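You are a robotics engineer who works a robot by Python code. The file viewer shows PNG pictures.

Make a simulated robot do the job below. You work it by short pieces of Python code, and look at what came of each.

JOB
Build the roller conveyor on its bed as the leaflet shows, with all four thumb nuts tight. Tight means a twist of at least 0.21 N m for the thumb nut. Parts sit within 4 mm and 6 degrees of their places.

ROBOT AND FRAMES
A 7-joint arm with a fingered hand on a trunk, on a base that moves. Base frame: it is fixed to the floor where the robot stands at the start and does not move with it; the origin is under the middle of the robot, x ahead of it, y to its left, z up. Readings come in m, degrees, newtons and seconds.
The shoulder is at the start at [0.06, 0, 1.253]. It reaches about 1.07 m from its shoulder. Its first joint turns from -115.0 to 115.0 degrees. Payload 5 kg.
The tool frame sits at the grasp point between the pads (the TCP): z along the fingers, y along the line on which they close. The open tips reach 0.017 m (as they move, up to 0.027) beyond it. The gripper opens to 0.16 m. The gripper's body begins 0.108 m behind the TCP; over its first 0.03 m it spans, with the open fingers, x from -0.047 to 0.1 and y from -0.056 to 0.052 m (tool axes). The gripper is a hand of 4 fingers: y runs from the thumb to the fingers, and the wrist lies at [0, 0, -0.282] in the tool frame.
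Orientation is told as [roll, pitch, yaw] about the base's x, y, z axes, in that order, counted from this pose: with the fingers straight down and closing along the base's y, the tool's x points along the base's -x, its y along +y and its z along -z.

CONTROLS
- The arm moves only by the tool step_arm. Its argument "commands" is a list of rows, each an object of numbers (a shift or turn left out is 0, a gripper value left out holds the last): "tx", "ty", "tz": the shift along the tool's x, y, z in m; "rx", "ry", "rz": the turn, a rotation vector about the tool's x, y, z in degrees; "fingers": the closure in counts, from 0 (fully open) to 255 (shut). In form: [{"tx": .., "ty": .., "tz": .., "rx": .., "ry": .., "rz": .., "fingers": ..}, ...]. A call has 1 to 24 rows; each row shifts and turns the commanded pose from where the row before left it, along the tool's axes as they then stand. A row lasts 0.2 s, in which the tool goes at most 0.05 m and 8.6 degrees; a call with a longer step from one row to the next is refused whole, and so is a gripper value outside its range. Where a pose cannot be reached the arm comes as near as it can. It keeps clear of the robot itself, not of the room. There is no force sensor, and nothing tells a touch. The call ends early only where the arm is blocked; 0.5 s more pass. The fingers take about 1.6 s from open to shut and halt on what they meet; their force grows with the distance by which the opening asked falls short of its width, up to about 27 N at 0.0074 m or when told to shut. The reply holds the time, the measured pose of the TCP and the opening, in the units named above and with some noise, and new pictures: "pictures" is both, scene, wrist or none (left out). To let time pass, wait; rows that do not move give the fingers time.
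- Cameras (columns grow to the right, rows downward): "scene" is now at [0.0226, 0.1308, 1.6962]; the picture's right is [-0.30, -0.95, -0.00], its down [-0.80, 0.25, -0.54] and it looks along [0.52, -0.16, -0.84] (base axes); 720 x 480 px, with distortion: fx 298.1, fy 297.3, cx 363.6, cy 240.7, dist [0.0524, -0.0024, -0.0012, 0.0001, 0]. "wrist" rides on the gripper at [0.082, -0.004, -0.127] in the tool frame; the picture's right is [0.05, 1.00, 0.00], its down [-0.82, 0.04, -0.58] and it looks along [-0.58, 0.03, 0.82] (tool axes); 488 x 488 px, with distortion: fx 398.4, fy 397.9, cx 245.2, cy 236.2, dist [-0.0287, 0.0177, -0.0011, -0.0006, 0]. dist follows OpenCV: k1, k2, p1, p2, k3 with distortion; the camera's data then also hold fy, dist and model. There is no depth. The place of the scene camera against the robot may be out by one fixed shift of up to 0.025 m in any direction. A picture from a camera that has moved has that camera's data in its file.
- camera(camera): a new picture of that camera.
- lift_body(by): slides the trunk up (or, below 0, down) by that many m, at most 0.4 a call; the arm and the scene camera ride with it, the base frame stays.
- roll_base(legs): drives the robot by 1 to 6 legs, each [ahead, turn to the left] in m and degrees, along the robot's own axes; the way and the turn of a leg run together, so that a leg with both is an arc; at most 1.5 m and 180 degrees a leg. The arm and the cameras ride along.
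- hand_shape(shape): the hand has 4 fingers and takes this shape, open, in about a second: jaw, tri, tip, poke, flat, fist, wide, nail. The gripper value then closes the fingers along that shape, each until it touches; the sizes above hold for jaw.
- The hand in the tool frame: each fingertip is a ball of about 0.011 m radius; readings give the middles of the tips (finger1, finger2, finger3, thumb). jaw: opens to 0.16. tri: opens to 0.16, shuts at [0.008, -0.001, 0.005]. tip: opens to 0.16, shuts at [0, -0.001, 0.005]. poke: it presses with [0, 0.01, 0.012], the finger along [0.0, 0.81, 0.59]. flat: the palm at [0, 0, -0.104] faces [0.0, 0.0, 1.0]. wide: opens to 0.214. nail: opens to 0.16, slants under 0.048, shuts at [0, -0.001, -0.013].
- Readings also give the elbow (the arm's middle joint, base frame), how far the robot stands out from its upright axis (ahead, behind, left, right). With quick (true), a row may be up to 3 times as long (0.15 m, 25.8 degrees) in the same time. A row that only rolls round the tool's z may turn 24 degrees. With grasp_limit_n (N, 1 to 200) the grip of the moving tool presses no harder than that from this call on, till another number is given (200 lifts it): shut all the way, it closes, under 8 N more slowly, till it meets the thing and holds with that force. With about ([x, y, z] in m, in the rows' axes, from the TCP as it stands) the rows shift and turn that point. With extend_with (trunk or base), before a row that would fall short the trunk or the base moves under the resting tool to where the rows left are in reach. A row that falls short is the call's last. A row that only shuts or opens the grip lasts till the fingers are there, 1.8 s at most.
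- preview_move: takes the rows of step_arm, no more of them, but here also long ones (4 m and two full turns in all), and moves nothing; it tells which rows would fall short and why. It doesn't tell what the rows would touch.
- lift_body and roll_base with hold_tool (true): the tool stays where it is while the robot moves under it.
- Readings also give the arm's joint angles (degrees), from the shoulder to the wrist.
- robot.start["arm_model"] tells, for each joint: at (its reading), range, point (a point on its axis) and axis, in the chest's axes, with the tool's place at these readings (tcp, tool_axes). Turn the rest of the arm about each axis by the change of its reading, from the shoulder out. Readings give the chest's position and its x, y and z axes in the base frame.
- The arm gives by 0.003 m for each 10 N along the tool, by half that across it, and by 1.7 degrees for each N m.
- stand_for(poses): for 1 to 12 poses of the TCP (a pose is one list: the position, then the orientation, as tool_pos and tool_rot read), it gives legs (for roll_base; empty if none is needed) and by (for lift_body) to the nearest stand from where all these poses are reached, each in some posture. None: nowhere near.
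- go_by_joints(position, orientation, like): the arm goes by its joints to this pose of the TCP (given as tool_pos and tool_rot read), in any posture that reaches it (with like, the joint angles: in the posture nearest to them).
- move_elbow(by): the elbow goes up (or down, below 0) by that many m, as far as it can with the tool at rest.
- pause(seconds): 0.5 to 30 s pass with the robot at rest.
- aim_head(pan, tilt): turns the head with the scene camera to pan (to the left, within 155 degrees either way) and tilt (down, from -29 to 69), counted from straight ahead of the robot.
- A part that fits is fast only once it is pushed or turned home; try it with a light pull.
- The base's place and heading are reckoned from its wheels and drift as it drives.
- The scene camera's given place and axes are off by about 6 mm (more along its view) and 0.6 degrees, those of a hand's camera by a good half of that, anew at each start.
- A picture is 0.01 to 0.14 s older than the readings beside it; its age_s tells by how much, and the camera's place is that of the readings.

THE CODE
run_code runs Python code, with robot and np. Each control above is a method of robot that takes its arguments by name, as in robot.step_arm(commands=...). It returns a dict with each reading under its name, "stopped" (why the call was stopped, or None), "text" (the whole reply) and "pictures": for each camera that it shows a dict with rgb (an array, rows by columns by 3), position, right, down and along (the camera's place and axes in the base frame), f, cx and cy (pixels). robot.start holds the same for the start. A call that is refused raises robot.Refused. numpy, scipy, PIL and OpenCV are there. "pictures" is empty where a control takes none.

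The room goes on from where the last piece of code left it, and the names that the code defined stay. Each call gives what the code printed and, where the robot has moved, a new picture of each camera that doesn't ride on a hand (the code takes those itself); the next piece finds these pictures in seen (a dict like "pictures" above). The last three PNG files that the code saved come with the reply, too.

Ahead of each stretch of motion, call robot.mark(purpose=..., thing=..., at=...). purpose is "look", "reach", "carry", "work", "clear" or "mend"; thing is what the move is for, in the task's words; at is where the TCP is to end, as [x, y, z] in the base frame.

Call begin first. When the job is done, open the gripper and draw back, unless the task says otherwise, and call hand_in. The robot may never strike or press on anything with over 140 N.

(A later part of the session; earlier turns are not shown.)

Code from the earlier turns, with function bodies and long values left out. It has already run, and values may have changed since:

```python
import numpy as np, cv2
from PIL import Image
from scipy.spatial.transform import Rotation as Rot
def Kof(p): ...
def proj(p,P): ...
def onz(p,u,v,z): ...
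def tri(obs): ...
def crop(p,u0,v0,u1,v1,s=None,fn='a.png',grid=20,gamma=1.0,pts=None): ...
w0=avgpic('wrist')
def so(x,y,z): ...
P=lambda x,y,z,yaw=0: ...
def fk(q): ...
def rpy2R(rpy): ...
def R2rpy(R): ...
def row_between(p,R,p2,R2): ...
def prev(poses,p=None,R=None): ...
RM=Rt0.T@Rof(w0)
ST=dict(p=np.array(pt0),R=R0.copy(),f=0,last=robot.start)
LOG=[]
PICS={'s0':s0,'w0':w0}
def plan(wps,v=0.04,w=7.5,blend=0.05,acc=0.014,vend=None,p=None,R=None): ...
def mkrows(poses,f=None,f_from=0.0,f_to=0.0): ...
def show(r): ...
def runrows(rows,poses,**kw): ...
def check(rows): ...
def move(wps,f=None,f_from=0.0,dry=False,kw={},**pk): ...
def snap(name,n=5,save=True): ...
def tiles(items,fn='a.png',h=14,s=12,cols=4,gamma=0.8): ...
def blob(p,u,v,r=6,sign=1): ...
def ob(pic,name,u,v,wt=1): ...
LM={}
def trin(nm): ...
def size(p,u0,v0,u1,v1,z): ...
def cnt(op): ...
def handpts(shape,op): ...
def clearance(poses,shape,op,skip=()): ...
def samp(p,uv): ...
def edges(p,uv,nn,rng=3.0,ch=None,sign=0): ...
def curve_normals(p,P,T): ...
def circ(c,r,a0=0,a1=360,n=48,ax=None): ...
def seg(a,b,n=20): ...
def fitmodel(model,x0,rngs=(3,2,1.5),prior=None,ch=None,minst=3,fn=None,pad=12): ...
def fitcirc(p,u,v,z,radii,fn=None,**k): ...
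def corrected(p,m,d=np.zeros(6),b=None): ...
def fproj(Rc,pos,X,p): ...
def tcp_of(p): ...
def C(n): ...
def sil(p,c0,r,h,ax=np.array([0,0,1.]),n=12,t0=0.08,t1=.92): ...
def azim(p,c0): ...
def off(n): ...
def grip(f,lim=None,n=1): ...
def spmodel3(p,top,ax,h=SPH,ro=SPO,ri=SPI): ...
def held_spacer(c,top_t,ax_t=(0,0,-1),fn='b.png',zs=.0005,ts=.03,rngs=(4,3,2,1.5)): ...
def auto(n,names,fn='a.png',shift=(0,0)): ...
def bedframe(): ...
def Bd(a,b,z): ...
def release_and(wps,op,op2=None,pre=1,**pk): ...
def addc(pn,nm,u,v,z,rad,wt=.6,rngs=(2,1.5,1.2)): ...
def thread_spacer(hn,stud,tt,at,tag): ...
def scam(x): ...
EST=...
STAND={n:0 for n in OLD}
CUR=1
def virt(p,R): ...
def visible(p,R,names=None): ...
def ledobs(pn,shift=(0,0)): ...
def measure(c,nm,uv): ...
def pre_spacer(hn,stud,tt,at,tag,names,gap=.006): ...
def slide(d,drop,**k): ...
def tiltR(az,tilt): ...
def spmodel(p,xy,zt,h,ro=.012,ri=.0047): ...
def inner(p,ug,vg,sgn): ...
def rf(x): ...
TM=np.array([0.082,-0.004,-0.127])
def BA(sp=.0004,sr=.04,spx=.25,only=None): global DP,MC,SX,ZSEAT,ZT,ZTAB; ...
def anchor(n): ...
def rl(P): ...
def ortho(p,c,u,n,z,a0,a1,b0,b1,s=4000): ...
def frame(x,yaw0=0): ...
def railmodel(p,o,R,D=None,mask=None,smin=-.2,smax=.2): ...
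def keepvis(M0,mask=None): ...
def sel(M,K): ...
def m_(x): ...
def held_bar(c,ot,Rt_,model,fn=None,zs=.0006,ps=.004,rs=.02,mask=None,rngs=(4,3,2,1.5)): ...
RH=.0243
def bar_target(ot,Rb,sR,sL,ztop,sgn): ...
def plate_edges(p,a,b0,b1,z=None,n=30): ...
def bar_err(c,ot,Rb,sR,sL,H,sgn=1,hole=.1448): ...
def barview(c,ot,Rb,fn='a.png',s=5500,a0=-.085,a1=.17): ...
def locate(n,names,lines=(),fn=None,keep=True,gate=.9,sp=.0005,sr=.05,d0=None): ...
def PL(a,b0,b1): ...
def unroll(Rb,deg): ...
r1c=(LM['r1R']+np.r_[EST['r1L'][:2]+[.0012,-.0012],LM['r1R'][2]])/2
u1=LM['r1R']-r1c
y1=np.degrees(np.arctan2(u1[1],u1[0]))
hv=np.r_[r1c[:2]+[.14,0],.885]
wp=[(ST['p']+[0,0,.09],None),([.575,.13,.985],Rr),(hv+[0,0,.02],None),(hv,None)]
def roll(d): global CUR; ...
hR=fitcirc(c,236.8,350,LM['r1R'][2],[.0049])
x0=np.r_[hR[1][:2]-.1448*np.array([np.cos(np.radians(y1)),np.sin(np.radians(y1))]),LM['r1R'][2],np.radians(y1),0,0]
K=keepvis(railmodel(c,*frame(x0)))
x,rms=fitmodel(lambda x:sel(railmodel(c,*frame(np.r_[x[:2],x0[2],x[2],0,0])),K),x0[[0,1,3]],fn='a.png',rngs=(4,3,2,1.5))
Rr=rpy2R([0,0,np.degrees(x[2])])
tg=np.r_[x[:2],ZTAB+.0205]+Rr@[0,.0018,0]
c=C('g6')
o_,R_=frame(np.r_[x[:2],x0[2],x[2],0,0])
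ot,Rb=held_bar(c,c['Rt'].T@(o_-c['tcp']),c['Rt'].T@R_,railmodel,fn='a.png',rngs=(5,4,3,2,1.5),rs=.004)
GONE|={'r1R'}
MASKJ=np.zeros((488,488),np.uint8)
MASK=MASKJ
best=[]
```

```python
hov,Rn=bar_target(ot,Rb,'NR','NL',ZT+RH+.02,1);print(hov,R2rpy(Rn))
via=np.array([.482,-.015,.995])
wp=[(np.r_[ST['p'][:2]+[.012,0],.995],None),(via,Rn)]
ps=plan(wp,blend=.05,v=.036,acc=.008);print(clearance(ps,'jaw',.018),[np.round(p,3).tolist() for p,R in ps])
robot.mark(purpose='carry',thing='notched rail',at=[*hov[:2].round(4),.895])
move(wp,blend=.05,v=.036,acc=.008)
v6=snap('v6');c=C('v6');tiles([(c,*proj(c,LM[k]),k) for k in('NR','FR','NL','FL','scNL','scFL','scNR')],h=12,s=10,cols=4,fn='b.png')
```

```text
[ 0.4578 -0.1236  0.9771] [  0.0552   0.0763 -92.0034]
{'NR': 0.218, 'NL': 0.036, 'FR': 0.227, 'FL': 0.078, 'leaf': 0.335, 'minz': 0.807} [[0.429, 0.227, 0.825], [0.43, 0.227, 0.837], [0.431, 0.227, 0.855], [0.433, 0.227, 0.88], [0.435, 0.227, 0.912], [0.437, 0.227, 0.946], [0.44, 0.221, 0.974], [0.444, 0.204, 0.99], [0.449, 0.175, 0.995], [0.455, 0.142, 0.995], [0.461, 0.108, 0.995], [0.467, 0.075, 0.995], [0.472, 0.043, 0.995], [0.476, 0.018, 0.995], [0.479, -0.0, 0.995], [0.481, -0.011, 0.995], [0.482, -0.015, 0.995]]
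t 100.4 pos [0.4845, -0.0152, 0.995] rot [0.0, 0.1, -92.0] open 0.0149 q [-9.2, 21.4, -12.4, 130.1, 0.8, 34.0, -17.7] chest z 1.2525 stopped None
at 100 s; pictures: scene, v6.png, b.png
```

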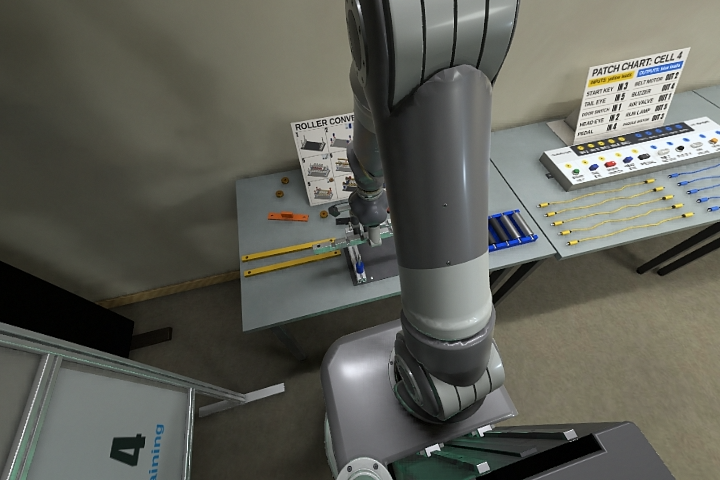

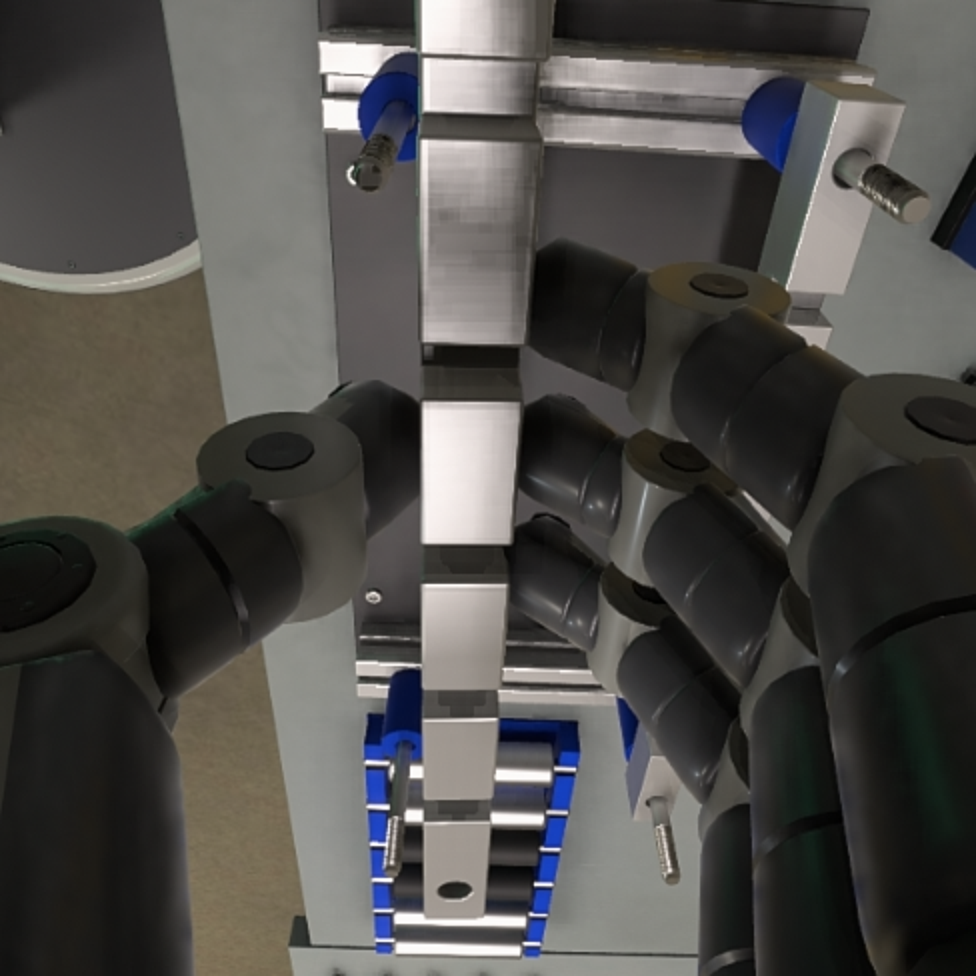

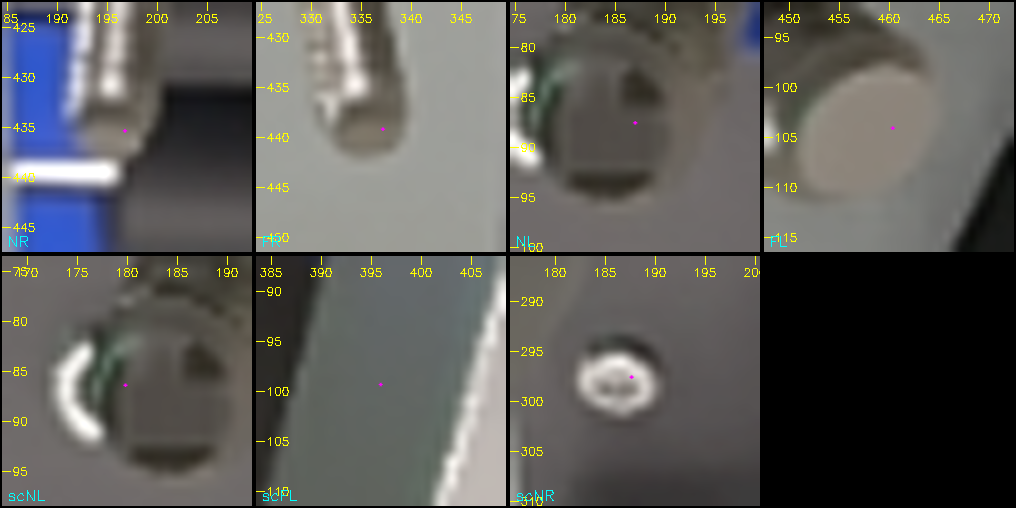

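```python
NEW=[]
addc('v6','FL',457.8,104.2,ZT,[.003],1);addc('v6','NL',184.2,88.2,ZT,[.003],.8);addc('v6','FR',335.2,439.5,ZT,[.003],.6);ob('v6','NR',195.5,435.8,.4);auto('v6',['scNR'],fn=None,shift=(-1.5,.7))
BA(only=['v6','w6']);tiles(NEW,h=12,s=10)
c=C('v6');x,rms=fitmodel(lambda x:[(c,*seg(Bd(x[0],0.04,ZTAB+.002),Bd(x[1],.11,ZTAB+.002),30))],[-.0949,-.0949]);print('near edge',x*1e3)
ot,Rb=held_bar(c,ot,Rb,railmodel,zs=.001,ps=.02,rs=.003,rngs=(7,5,3,2,1.5));Image.fromarray(barview(c,ot,Rb)).save('b.png')
anchor('v6');p1,Rn=bar_target(ot,Rb,'NR','NL',ZT+RH+.010,1);print(p1,R2rpy(Rn))
move([(p1+[0,0,.014],Rn),(p1,None)],v=.03,acc=.006,blend=.012)
snap('h6');c=C('h6')
```

```text
scNR [186.17 298.12] pred diff [-1.44  0.55]
cost 36.9 n 114 mount mm [2.5157 1.6521 4.9088] deg [-0.0167 -0.1262 -0.0522] ZT 0.9375 stands {0: [-1.38, -1.68, -0.01, 0.01, 0.0, -0.13], 1: [-1.35, 0.01, 0.18, -0.01, -0.0, 0.01]}
v6 d [-0.03  0.01 -0.32] [-0. -0.  0.] {'FL': [-0.1, -0.0], 'NL': [0.1, 0.0], 'FR': [0.0, 0.1], 'NR': [-0.4, 0.2], 'scNR': [0.1, -0.1]}
w6 d [ 0.04 -0.    0.  ] [-0. -0.  0.] {'r1R': [0.0, 0.0]}
near edge [-94.9907 -95.0512]
world [ 0.4819 -0.0146  0.9982] ypr [-91.39  -0.68  -0.13] tool [ 0.45 -2.1  -4.84] axis in tool [ 0.5  -0.81] roll 0.1 rms 0.43
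[ 0.4553 -0.1236  0.967 ] [  0.0898   0.809  -92.5578]
t 102.7 pos [0.4536, -0.1232, 0.969] rot [0.2, 0.5, -92.9] open 0.0148 q [8.0, 24.0, -11.6, 131.9, 5.2, 29.0, -34.8] chest z 1.2525 stopped None
at 103 s; pictures: scene, a.png, b.png, h6.png
```

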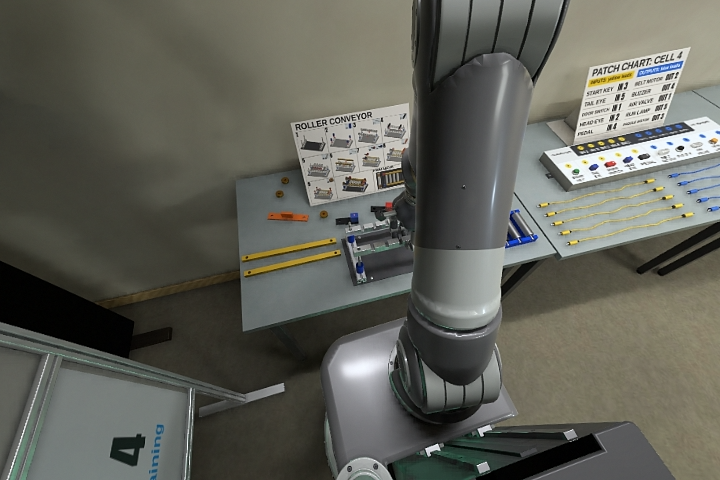

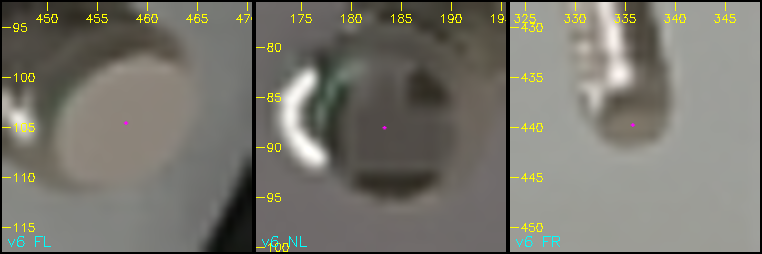

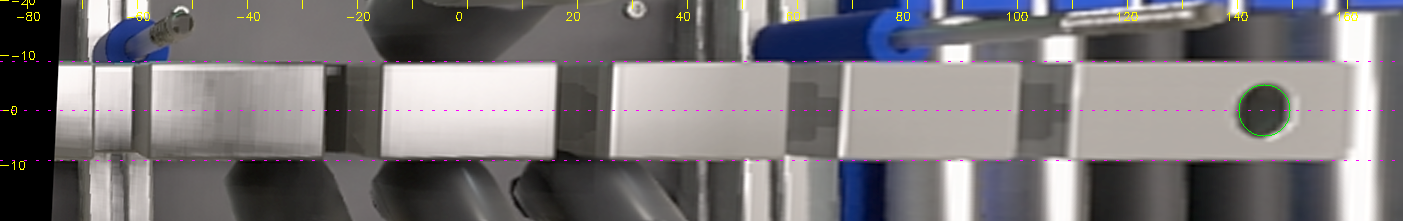

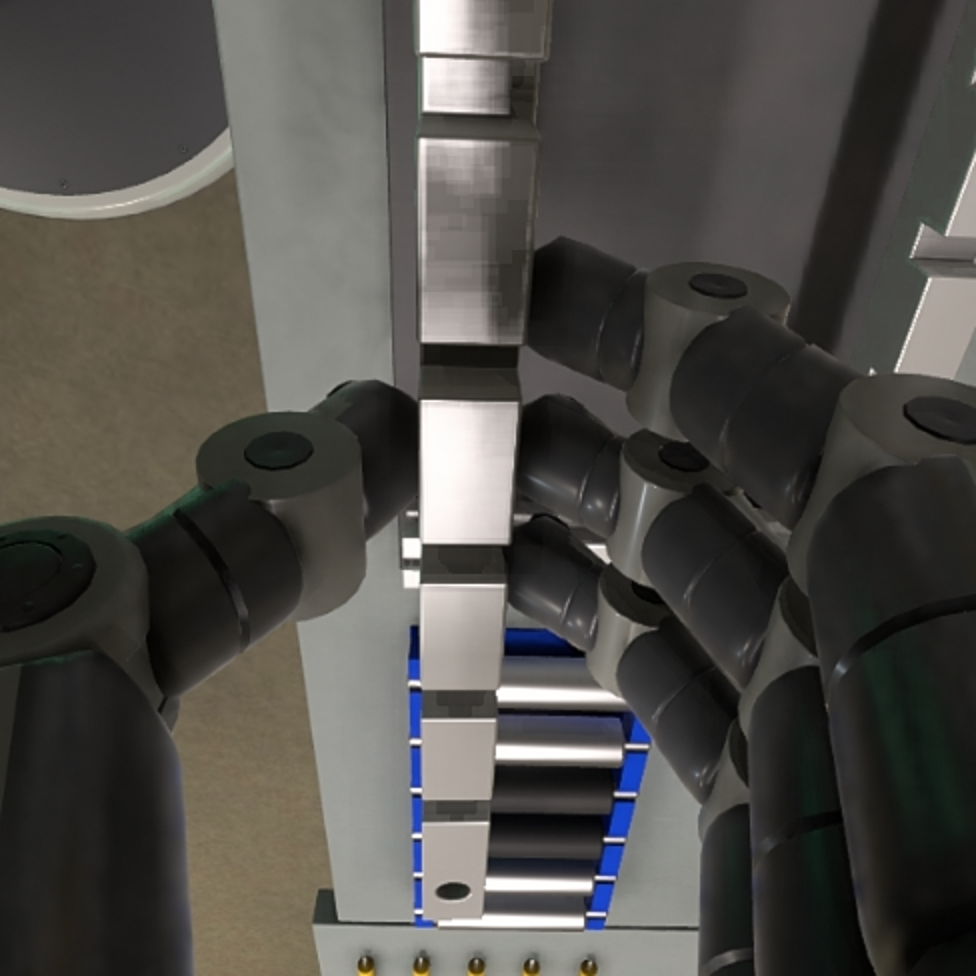

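```python
def tobed(P):o,ex,ey=bedframe();d=P-o;return np.array([d@ex,d@ey,P[2]])
print(tobed(onz(C('h6'),255,314,ZTAB)),tobed(onz(C('h6'),290,315,ZTAB)))
b0=tobed(onz(C('h6'),255,314,ZTAB))[1]
for n,a0,a1 in[('v6',-.02,.035),('h5',-.01,.035),('i5',-.02,.035),('i5b',-.03,.035),('h6',-.04,0)]:
    cc=C(n);x,rms=fitmodel(lambda x:[(cc,*seg(Bd(a0,x[0]+a0*x[1],ZTAB),Bd(a1,x[0]+a1*x[1],ZTAB),30))],[b0,0],rngs=(4,3,2),prior=lambda x:[x[1]/.003]);print(n,x*1e3,round(rms,2))
c=locate('h6',[],[PL(-.0949,-.03,.06)])
ot,Rb=held_bar(c,ot,Rb,railmodel,zs=.001,ps=.01,rs=.003);e=bar_err(c,ot,Rb,'NR','NL',RH);Image.fromarray(barview(c,ot,Rb)).save('b.png')
```

```text
[-0.0388 -0.2152  0.801 ] [-0.0026 -0.2154  0.801 ]
v6 [-214.0285   -0.0149] 0.08
h5 [-214.1       0.1268] 0.15
i5 [-214.364     0.0877] 0.11
i5b [-213.7985    0.1311] 0.05
h6 [-214.2312    0.141 ] 0.07
h6 tcp [ 0.4537 -0.1228  0.9686] [  0.17   0.59 -92.82] d [-0.55  0.02  0.05] [0.   0.01 0.01] {} [-0.0]
world [ 0.4514 -0.1221  0.9738] ypr [-92.43  -0.21   0.04] tool [ 0.71 -2.35 -5.19] axis in tool [ 0.39 -0.8 ] roll 0.13 rms 0.42
NR stud minus hole (bottom) mm [  2.8   -1.07 -12.5 ]
NL stud minus hole (bottom) mm [  0.94  -0.8  -11.28]
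at 103 s; pictures: b.png
```

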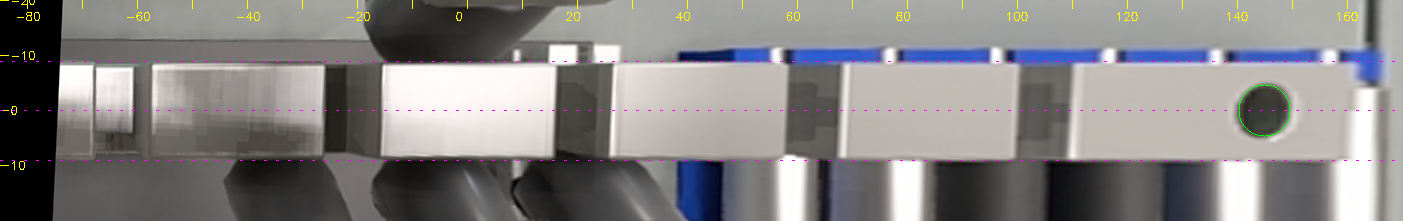

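```python
def TL(a0,a1):return (Bd(a0,-.2141,ZTAB),Bd(a1,-.2141,ZTAB))
c=locate('h6',[],[PL(-.0949,-.03,.06),TL(-.04,0)])
ot,Rb=held_bar(c,ot,Rb,railmodel,zs=.001,ps=.01,rs=.003)
anchor('h6');p1,Rn=bar_target(ot,Rb,'NR','NL',ZT+RH+.003,1)
move([(p1+[0,0,.003],Rn),(p1,None)],v=.012,acc=.004,blend=.002)
snap('i6',save=False);c=locate('i6',[],[PL(-.0949,-.03,.06),TL(-.04,0)])
ot,Rb=held_bar(c,ot,Rb,railmodel,zs=.001,ps=.01,rs=.003);e=bar_err(c,ot,Rb,'NR','NL',RH)
```

```text
h6 tcp [ 0.4537 -0.1227  0.9684] [  0.17   0.6  -92.82] d [-0.56  0.18 -0.11] [0.01 0.01 0.01] {} [-0.01, -0.09]
world [ 0.4514 -0.1219  0.9736] ypr [-92.42  -0.21  -0.  ] tool [ 0.69 -2.36 -5.17] axis in tool [ 0.4 -0.8] roll 0.17 rms 0.41
t 103.8 pos [0.4556, -0.1246, 0.9605] rot [0.2, 1.1, -92.3] open 0.0148 q [9.7, 25.5, -10.3, 131.5, 6.6, 27.8, -36.4] chest z 1.2525 stopped None
i6 tcp [ 0.4559 -0.1243  0.9595] [  0.26   1.06 -92.28] d [ 0.2   0.07 -0.1 ] [ 0.01 -0.    0.01] {} [-0.04, -0.04]
world [ 0.4535 -0.1236  0.9647] ypr [-91.85   0.2    0.07] tool [ 0.68 -2.39 -5.12] axis in tool [ 0.44 -0.85] roll 0.2 rms 0.43
NR stud minus hole (bottom) mm [-0.82  0.32 -2.35]
NL stud minus hole (bottom) mm [ 0.23  0.49 -3.24]
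at 104 s; pictures: scene
```

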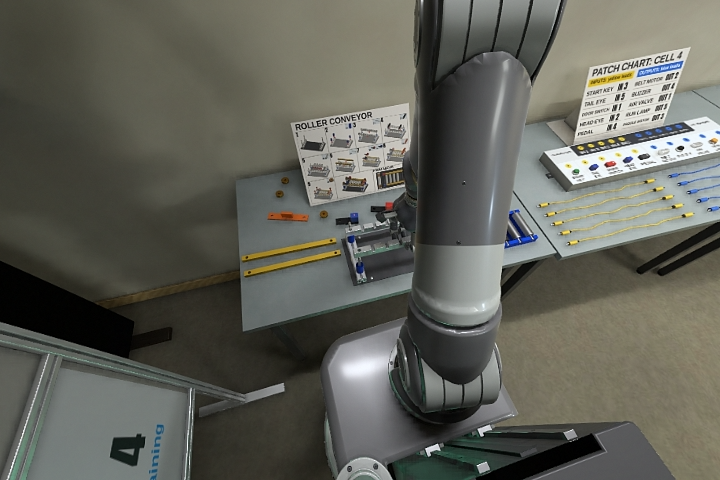

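```python
def slide_bar(e,drop,g=.6,v=.008):
    d=(e[0]+e[1])/2*g;o,ex,ey=bedframe();dy=np.arctan2((e[0]-e[1])@ex,.29)*g
    p1=ST['p']+[d[0],d[1],0];R1=Rot.from_euler('z',dy).as_matrix()@ST['R']
    return move([(p1+[0,0,-.002],R1),(p1+[0,0,-drop],None)],v=v,acc=.003,vend=.004,blend=.001)
slide_bar(e,.012)
snap('i6b',save=False);c=locate('i6b',[],[PL(-.0949,-.03,.05),TL(-.04,0)])
o2,R2=held_bar(c,ot,Rb,railmodel,zs=.001,ps=.01,rs=.003);e=bar_err(c,o2,R2,'NR','NL',RH)
if min(e[0][2],e[1][2])>.006:
    slide_bar(e,.0635-(e[0][2]+e[1][2])/2,v=.014)
    snap('j6');c=locate('j6',[],[PL(-.0949,-.03,.03)])
    o2,R2=held_bar(c,o2,R2,railmodel,zs=.001,ps=.01,rs=.003);e=bar_err(c,o2,R2,'NR','NL',RH);print(ST['p'])
```

```text
t 104.9 pos [0.4564, -0.1237, 0.9479] rot [0.2, 1.1, -92.3] open 0.0148 q [10.4, 27.2, -9.4, 131.4, 7.9, 25.8, -36.5] chest z 1.2525 stopped None
i6b tcp [ 0.4556 -0.1238  0.947 ] [  0.34   1.08 -92.33] d [-0.38  0.36 -0.33] [0.02 0.01 0.01] {} [-0.02, 0.04]
world [ 0.4532 -0.1232  0.9521] ypr [-92.13   0.19   0.11] tool [ 0.65 -2.33 -5.05] axis in tool [ 0.21 -0.89] roll 0.23 rms 0.46
NR stud minus hole (bottom) mm [ 0.14 -0.12 10.18]
NL stud minus hole (bottom) mm [-0.22  0.09  9.37]
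t 106.6 pos [0.4557, -0.1232, 0.8945] rot [0.3, 1.0, -92.4] open 0.0148 q [13.8, 35.3, -5.6, 130.2, 12.2, 17.6, -36.7] chest z 1.2525 stopped None
j6 tcp [ 0.4564 -0.1236  0.8939] [  0.27   1.04 -92.34] d [ 0.01 -0.   -0.  ] [ 0.   -0.    0.01] {} [-0.0]
world [ 0.4538 -0.1229  0.8991] ypr [-92.26  -0.14   0.02] tool [ 0.71 -2.63 -5.22] axis in tool [ 0.08 -1.17] roll 0.25 rms 0.41
NR stud minus hole (bottom) mm [-0.04 -0.28 62.33]
NL stud minus hole (bottom) mm [-1.08 -0.04 63.18]
[ 0.4554 -0.1236  0.8939]
at 107 s; pictures: scene, j6.png
```

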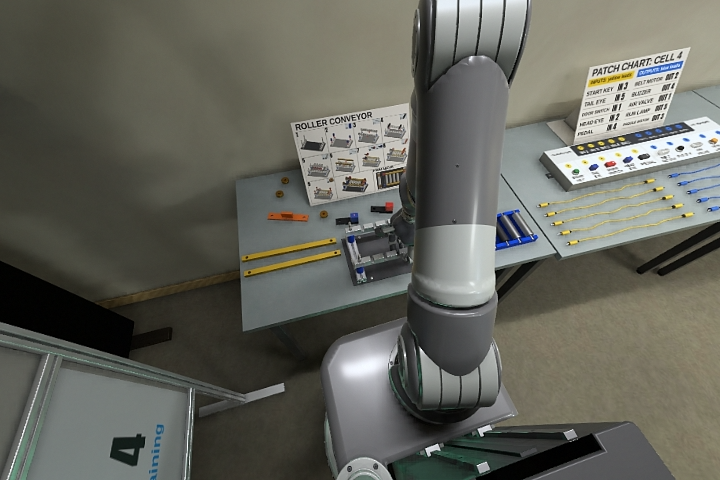

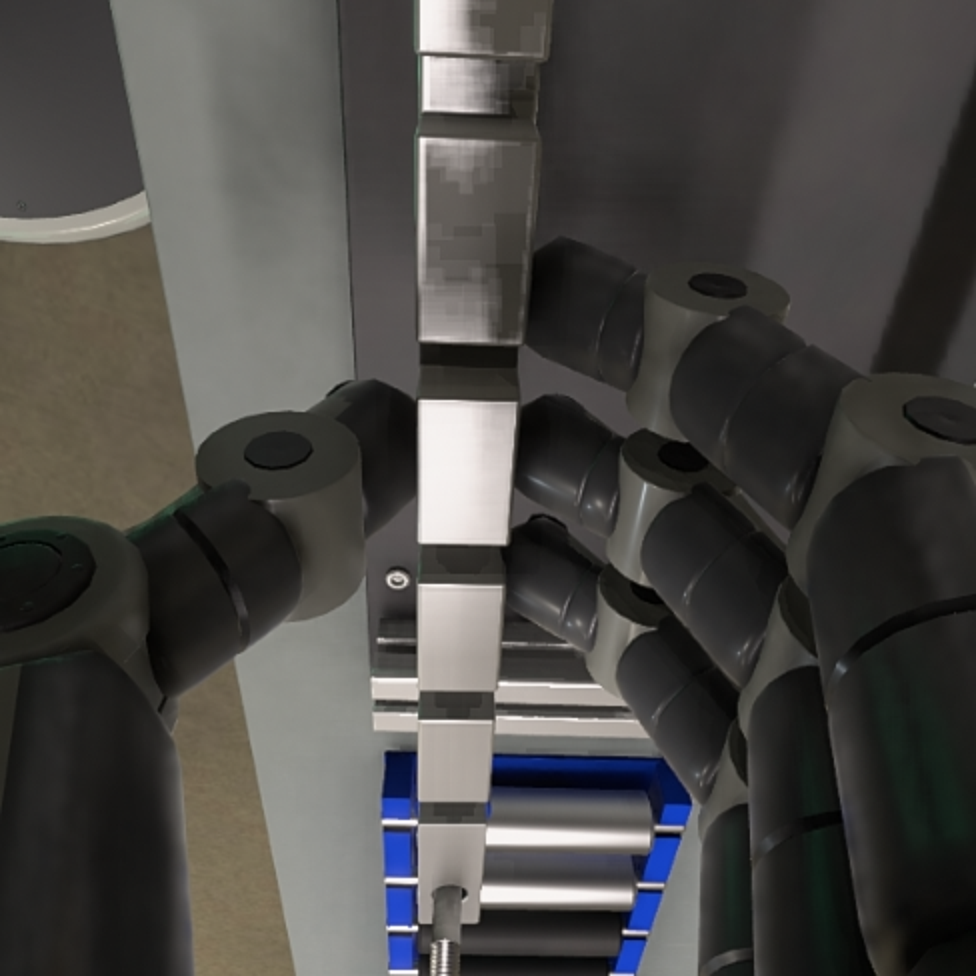

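```python
c0=C('w0');o,ex,ey=bedframe()
A=tri([(c0,270,146.5),(C('h1'),131.5,142)]);print('near axle end r1',A,tobed(A[0]))
def rollmodel(p,cen,ax,r,hl,ra=.003,t=(.1,.9),ends=True):
    M=[(p,*s) for s in sil(p,cen-ax*hl,r,2*hl,ax,n=16,t0=t[0],t1=t[1])];return M
zc=A[0][2]
res_=[]
for i,(u,v) in enumerate([(266.5,195),(226,191),(190,187),(151.5,184),(115,181),(76,179)]):
    P=tobed(onz(c0,u,v,zc));pics=[c0]+([C('w1')] if i==0 else [])+([C('h4')] if i in(0,1) else [])
    def m_(x):
        ax=ex*np.cos(x[3])+ey*np.sin(x[3]);return sum([rollmodel(p,Bd(P[0],x[0],x[1]),ax,x[2],.04) for p in pics],[])
    x,rms=fitmodel(m_,[P[1],zc,.0125,0],rngs=(4,3,2,1.5),prior=lambda x:[(x[1]-zc)/(.003 if i<2 else .0001)],fn='a.png' if i==0 else None);print(i,P[0].round(4),x[:3]*1e3,np.degrees(x[3]).round(2),round(rms,2))
    if i==0:zc=x[1]
cen=Bd(-.02,-.35,zc)
Image.fromarray(np.vstack([ortho(C(n),cen,-ey,-ex,0,-.16,.16,-.085,.085,s=3500) for n in('w0','v6')])).save('b.png')
```

```text
near axle end r1 (array([ 0.4166, -0.3567,  0.8237]), [np.float64(0.0004500708922915885), np.float64(0.0004500708922917247)]) [-0.0892 -0.2347  0.8237]
0 -0.026 [-233.9126  819.6909   12.984 ] 0.0 0.12
1 -0.025 [-281.3252  817.4972   11.7099] -0.05 0.6
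2 -0.0268 [-325.7491  819.6909   12.9136] 0.05 0.05
3 -0.0269 [-373.0081  819.6909   12.9204] -0.2 0.05
4 -0.0272 [-417.9559  819.6909   12.8338] 0.1 0.12
5 -0.0259 [-464.7729  819.6909   12.8729] 0.05 0.06
at 107 s; pictures: b.png
```

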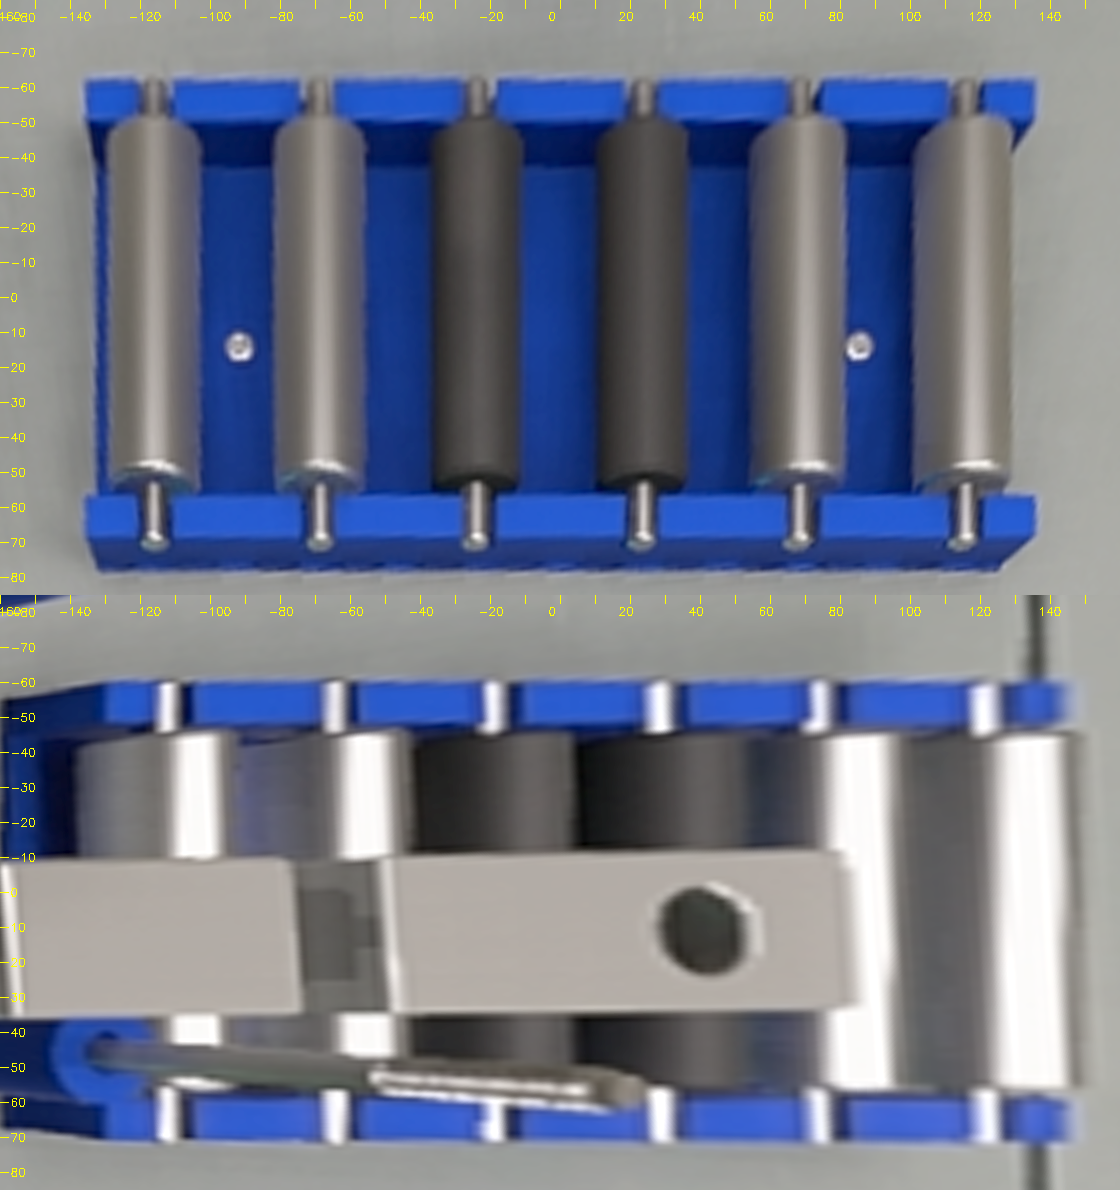

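```python
def tray_(u,v):
    d=Rot.from_rotvec(MC[3:]).as_matrix()@RM@np.r_[cv2.undistortPoints(np.array([[[u,v]]],float),Kof(w0),np.array(w0['dist'],float))[0,0],1];return TM+MC[:3],d
def onx(u,v,x):o_,d=tray_(u,v);return o_+d*(x-o_[0])/d[0]
for w in(.009,.011,.013):
    print(w,'g5',onx(363.7,142.7,.03+w),onx(343,227,w),onx(324,297,-.03+w),'thumb',onx(142,224.5,w),onx(14,285,w),'PIP f1',onx(478,209,.03+w))
    print('   m1',onx(411.5,147.5,.03+w),onx(385,231.5,w),'thumb',onx(109,224,w))
print(PICS['g5']['rd']['fingertips'],PICS['m1']['rd']['fingertips'])
crop(PICS['m1'],250,100,488,380,fn='a.png',gamma=.55);crop(PICS['m1'],0,170,220,380,fn='b.png',gamma=.55)
```

```text
0.009 g5 [ 0.039   0.0368 -0.0051] [ 0.009   0.0357 -0.0075] [-0.021   0.0335 -0.0113] thumb [ 0.009  -0.0329 -0.0114] [ 0.009  -0.0607 -0.043 ] PIP f1 [ 0.039   0.0547 -0.0428]
   m1 [ 0.039   0.0513 -0.0069] [ 0.009   0.0501 -0.0091] thumb [ 0.009  -0.0438 -0.012 ]
0.011 g5 [ 0.041   0.035  -0.0102] [ 0.011   0.0347 -0.0105] [-0.019   0.0328 -0.0134] thumb [ 0.011  -0.0321 -0.0143] [ 0.011  -0.0591 -0.0451] PIP f1 [ 0.041   0.0522 -0.0463]
   m1 [ 0.041   0.0489 -0.012 ] [ 0.011   0.0487 -0.0121] thumb [ 0.011  -0.0427 -0.0149]
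0.013 g5 [ 0.043   0.0333 -0.0154] [ 0.013   0.0336 -0.0136] [-0.017   0.0321 -0.0155] thumb [ 0.013  -0.0313 -0.0172] [ 0.013  -0.0576 -0.0472] PIP f1 [ 0.043   0.0497 -0.0498]
   m1 [ 0.043   0.0465 -0.017 ] [ 0.013   0.0473 -0.0151] thumb [ 0.013  -0.0416 -0.0178]
[[0.0296, 0.0147, 0.0059], [-0.0007, 0.0154, 0.0059], [-0.0292, 0.0138, 0.0061], [-0.0001, -0.0213, 0.0038]] [[0.0298, 0.0293, 0.0066], [-0.0003, 0.0309, 0.0078], [-0.0303, 0.0303, 0.0059], [-0.0003, -0.0331, 0.0043]]
at 107 s; pictures: a.png, b.png
```

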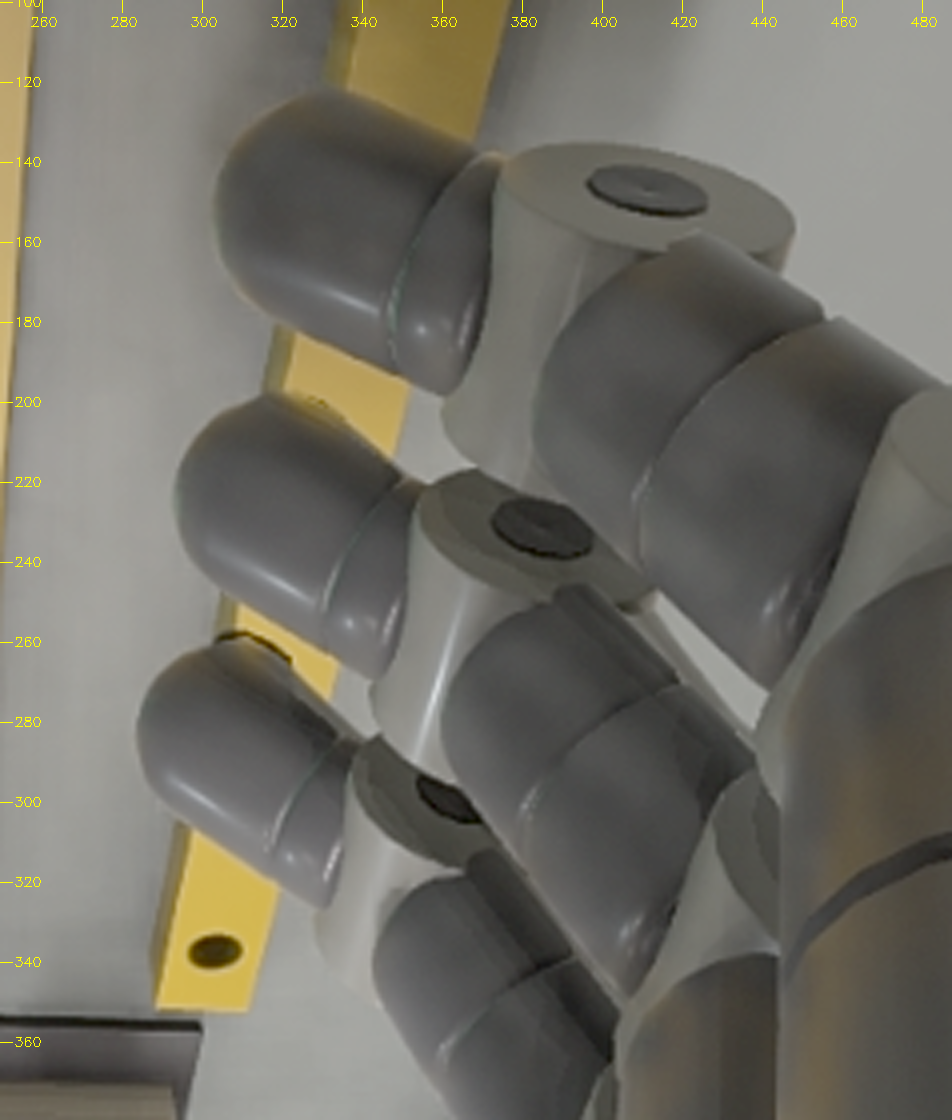

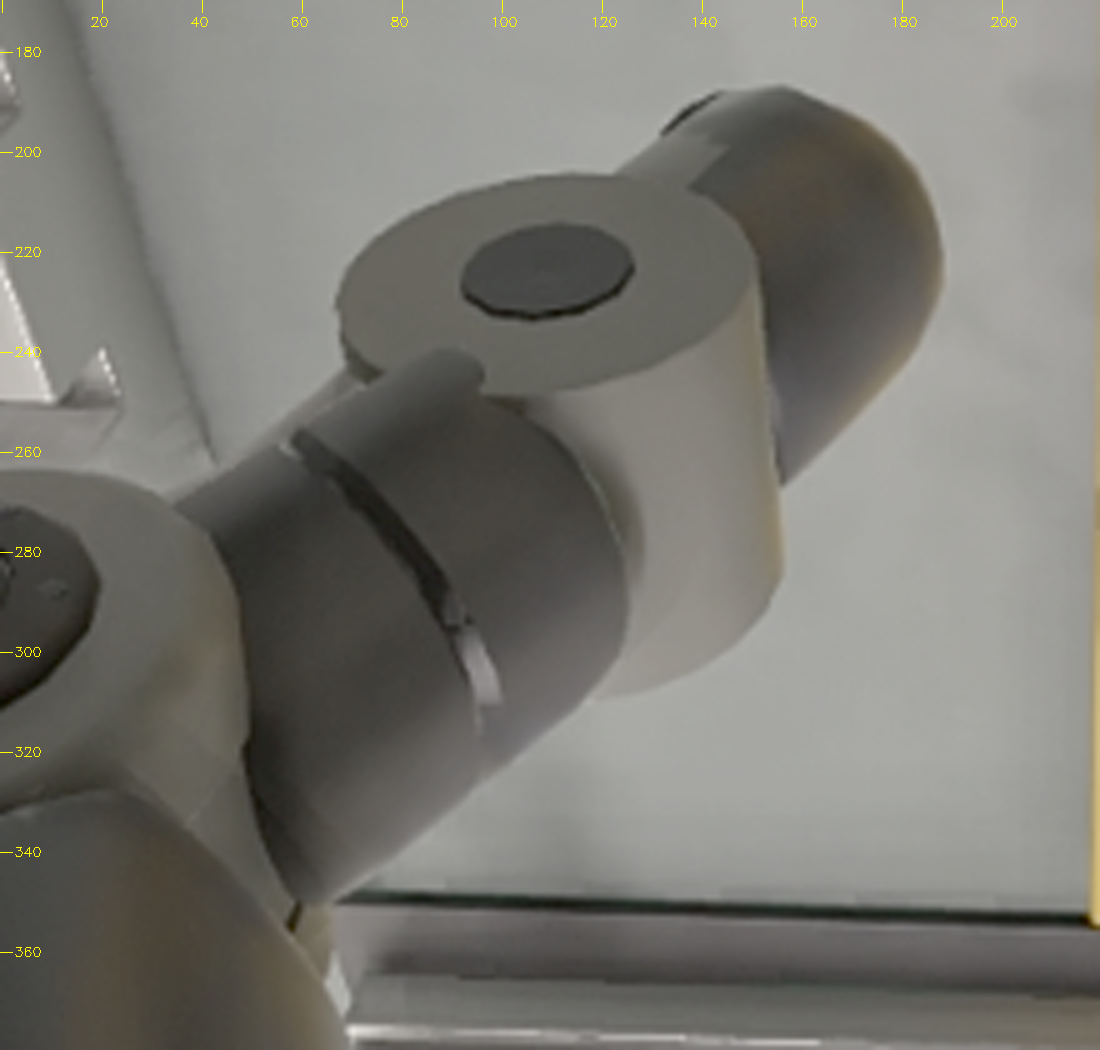

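```python
TRAY=[-.2339,-.2800,-.3257,-.3730,-.4180,-.4648];TA_=-.0255;ZROL=.8197;ZRAIL=.8988
o,ex,ey=bedframe();BY=np.degrees(np.arctan2(ex[1],ex[0]));print(BY)
RROL=rpy2R([4,0,BY-180])
robot.mark(purpose='clear',thing='notched rail',at=[.456,-.124,.97])
grip(cnt(.036))
hv=Bd(TA_,TRAY[2],.875)
wp=[(ST['p']+[0,0,.085],None),(Bd(-.035,-.25,.98),rpy2R([3,0,BY-165])),(hv+[0,0,.025],RROL),(hv,None)]
print(clearance(plan(wp,blend=[.04,.05,.015]),'jaw',.036))
robot.mark(purpose='reach',thing='black roller',at=Bd(TA_,TRAY[2],.833).tolist())
move(wp,blend=[.04,.05,.015],v=.04,w=8.3,f=cnt(.0245),f_from=.3)
snap('w7');print(ST['last']['fingertips'])
```

```text
-2.0579410003630483
t 107.9 pos [0.4567, -0.1249, 0.8928] rot [0.3, 1.1, -92.3] open 0.0362 q [13.9, 35.5, -5.5, 130.1, 12.2, 17.5, -36.8] chest z 1.2525 stopped None
[[0.0296, 0.0291, 0.0071], [0.001, 0.0279, 0.0062], [-0.0304, 0.0274, 0.0055], [0.0002, -0.0311, 0.0037]]
{'NR': 0.02, 'NL': 0.087, 'FR': 0.058, 'FL': 0.115, 'leaf': 0.289, 'minz': 0.855}
t 112.0 pos [0.4785, -0.4491, 0.874] rot [3.9, 0.0, 178.2] open 0.0236 q [25.1, 57.4, -30.4, 93.4, 27.7, 43.1, 6.2] chest z 1.2524 stopped None
[[0.0294, 0.0236, 0.0058], [0.0005, 0.0227, 0.007], [-0.0306, 0.0218, 0.0069], [-0.0005, -0.0257, 0.0037]]
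at 112 s; pictures: scene, w7.png
```

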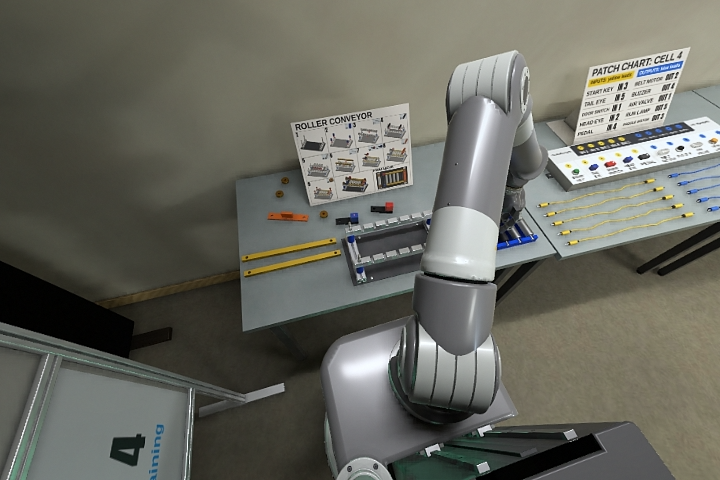

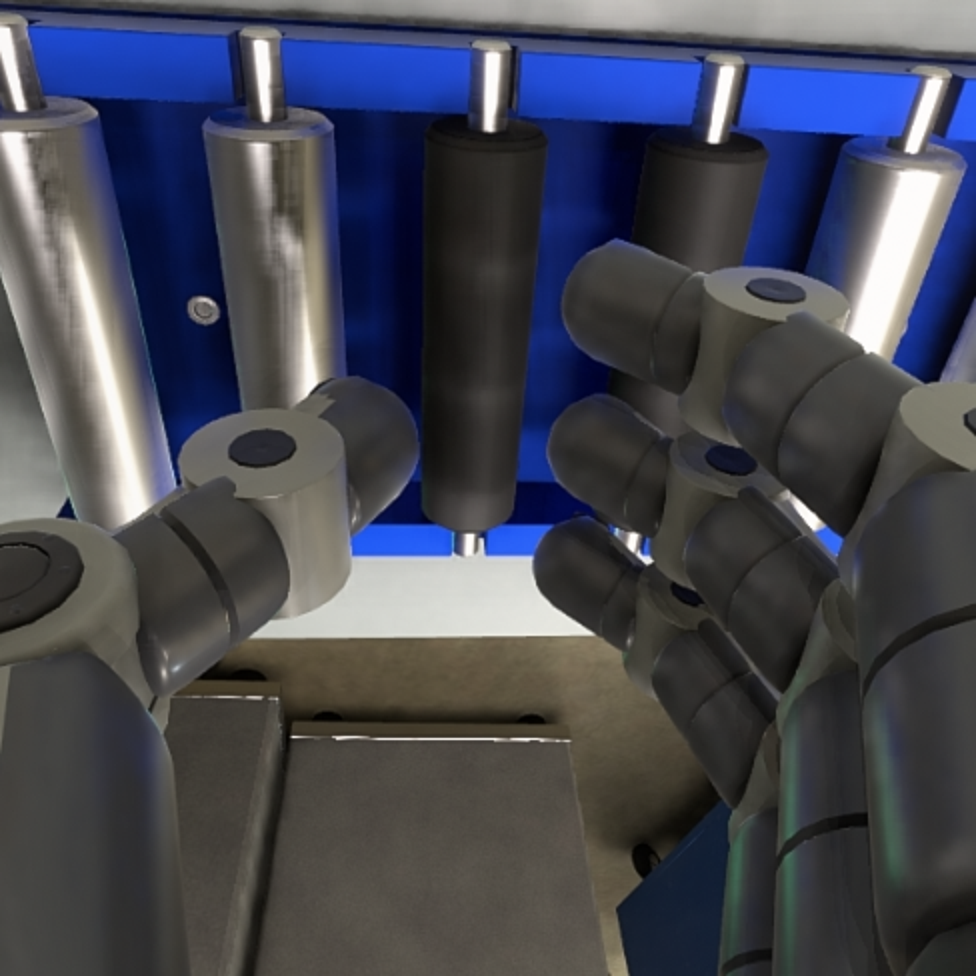

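```python
RR=.0129;HL=.0495
def arc(cen,ax,up,r,a0,a1,n=14):
    e1=up-ax*(ax@up);e1/=np.linalg.norm(e1);e2=np.cross(ax,e1);a=np.radians(np.linspace(a0,a1,n))
    return cen+r*(np.outer(np.cos(a),e1)+np.outer(np.sin(a),e2)),np.outer(-np.sin(a),e1)+np.outer(np.cos(a),e2)
UP=np.array([0,0,1.])
def rolmodel(p,cen,ax,r=None,hl=None,tsil=((.04,.96),(.04,.96))):
    """ax points from the camera end to the far end"""
    r=r or RR;hl=hl or HL;M=[]
    for k in(0,1):M.append((p,*sil(p,cen-ax*hl,r,2*hl,ax,n=24,t0=tsil[k][0],t1=tsil[k][1])[k]))
    M+=[(p,*arc(cen+ax*(hl-.001),ax,UP,r,-55,55))]
    M+=[(p,*arc(cen-ax*(hl-.0005),ax,UP,r-.0005,115,150,6)),(p,*arc(cen-ax*(hl-.0005),ax,UP,r-.0005,-150,-115,6))]
    return M
def axv(yaw,pitch):return np.array([np.cos(yaw)*np.cos(pitch),np.sin(yaw)*np.cos(pitch),np.sin(pitch)])
c=locate('w7',['tr1'],keep=False,sp=.0004)
ya=np.radians(BY+180);cen=Bd(TA_,TRAY[2],ZROL)
x,rms=fitmodel(lambda x:rolmodel(c,np.r_[x[:3]],axv(x[3],0),hl=x[4]),np.r_[cen,ya,HL],rngs=(5,4,3,2,1.5),fn='a.png');print(tobed(x[:3]),np.degrees(x[3]-ya),x[4],rms,LM['tr1'])
```

```text
w7 tcp [ 0.4786 -0.4478  0.8734] [  3.87  -0.07 178.12] d [0.17 0.98 0.05] [ 0.01 -0.   -0.  ] {'tr1': [-0.1, -0.0]} []
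[-0.0251 -0.3254  0.8202] -0.03245468988816889 0.05021615681715686 0.1660480666807921 [ 0.4793 -0.3817  0.804 ]
at 112 s; pictures: a.png
```

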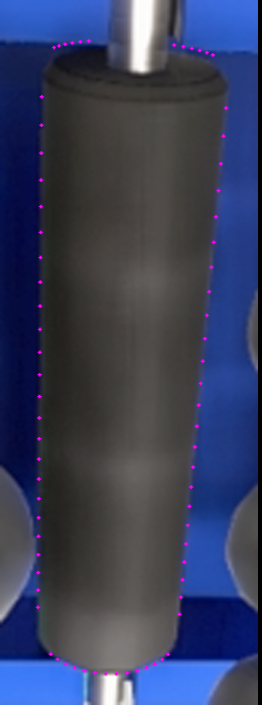

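```python
RA=.0036;HA=.065
def rolmodel(p,cen,ax,r=None,hl=None,ha=None,ra=None,tsil=((.04,.96),(.04,.96))):
    r=r or RR;hl=hl or HL;ha=ha or HA;ra=ra or RA;M=[]
    for k in(0,1):M.append((p,*sil(p,cen-ax*.048,r,.096,ax,n=24,t0=tsil[k][0],t1=tsil[k][1])[k]))
    M+=[(p,*arc(cen+ax*hl,ax,UP,r,-55,55))]
    M+=[(p,*arc(cen-ax*.050,ax,UP,ra,-60,60,8)),(p,*arc(cen-ax*ha,ax,UP,ra-.0004,125,235,8))]
    return M
x,rms=fitmodel(lambda x:rolmodel(c,np.r_[x[:2],ZROL],axv(x[2],0),hl=x[3],ha=x[4],r=x[5]),np.r_[x[:2],ya,.0485,HA,RR],rngs=(3,2,1.5));print(tobed(np.r_[x[:2],ZROL]),np.degrees(x[2]-ya),x[3:],rms)
pts=np.vstack([proj(c,m[1]) for m in rolmodel(c,np.r_[x[:2],ZROL],axv(x[2],0),hl=x[3],ha=x[4],r=x[5])])
crop(c,200,5,290,90,pts=pts,fn='a.png',gamma=.6,s=10,grid=10);crop(c,200,230,270,290,pts=pts,fn='b.png',gamma=.6,s=10,grid=10)
```

```text
[-0.0263 -0.3255  0.8197] -0.08242674809436851 [0.0483 0.0662 0.013 ] 0.16055166896396558
at 112 s; pictures: a.png, b.png
```

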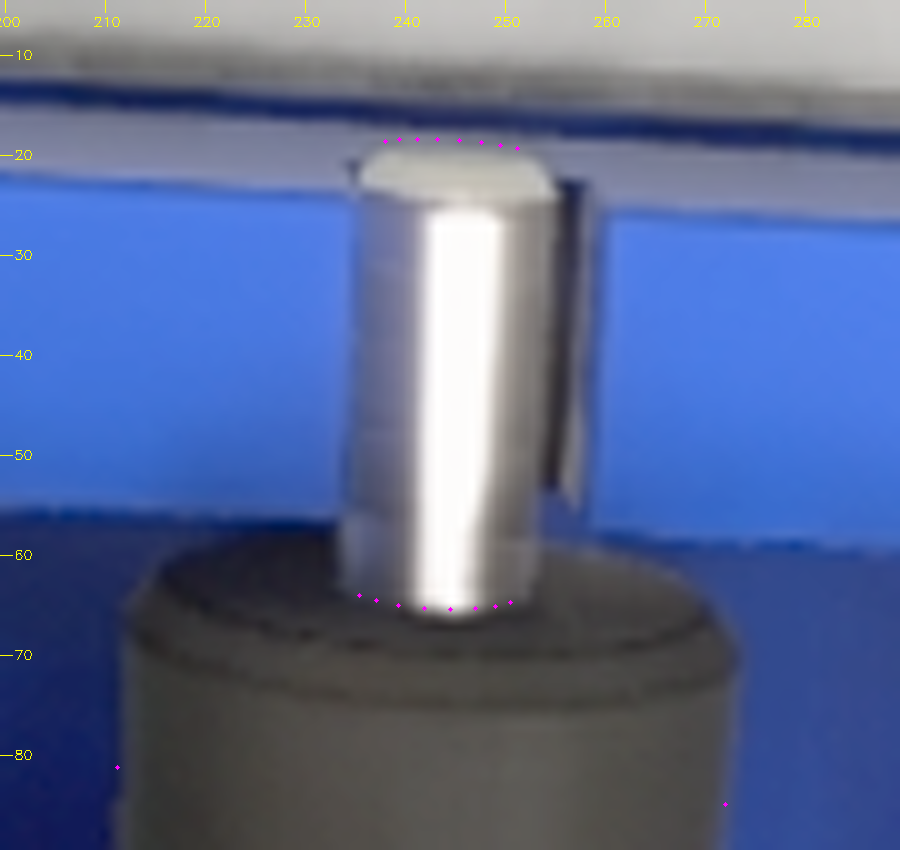

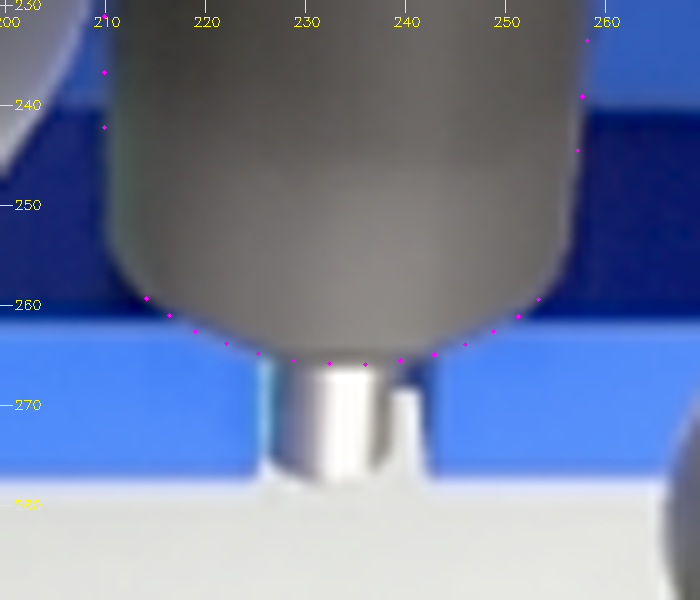

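```python
RA=.004;HL=.0483;HA=.066;RR=.013
cen=np.r_[x[:2],ZROL];anchor('w7')
tg=cen+[0,0,.0131]
robot.mark(purpose='reach',thing='black roller',at=tg.tolist())
move([(tg+[0,0,.015],RROL),(tg,None)],v=.015,acc=.006,vend=.003,blend=.005)
snap('k7',save=False);print(ST['last']['fingertips'],ST['p'])
grip(255,20)
snap('g7')
```

```text
t 113.8 pos [0.4749, -0.452, 0.8327] rot [3.8, -0.1, 177.7] open 0.0236 q [27.1, 61.6, -28.3, 91.4, 30.2, 40.1, 6.2] chest z 1.2525 stopped None
[[0.0305, 0.0228, 0.0065], [-0.0001, 0.0225, 0.0061], [-0.0306, 0.0218, 0.0069], [0.0003, -0.0239, 0.004]] [ 0.4762 -0.4496  0.8328]
t 114.8 pos [0.4762, -0.4522, 0.8334] rot [3.9, 0.0, 177.7] open 0.0198 q [27.0, 61.7, -28.3, 91.4, 30.3, 39.9, 6.2] chest z 1.2524 stopped None
[[0.0307, 0.0185, 0.0063], [0.0003, 0.0186, 0.0064], [-0.0294, 0.0179, 0.006], [0.0005, -0.0225, 0.0026]]
at 115 s; pictures: scene, g7.png
```

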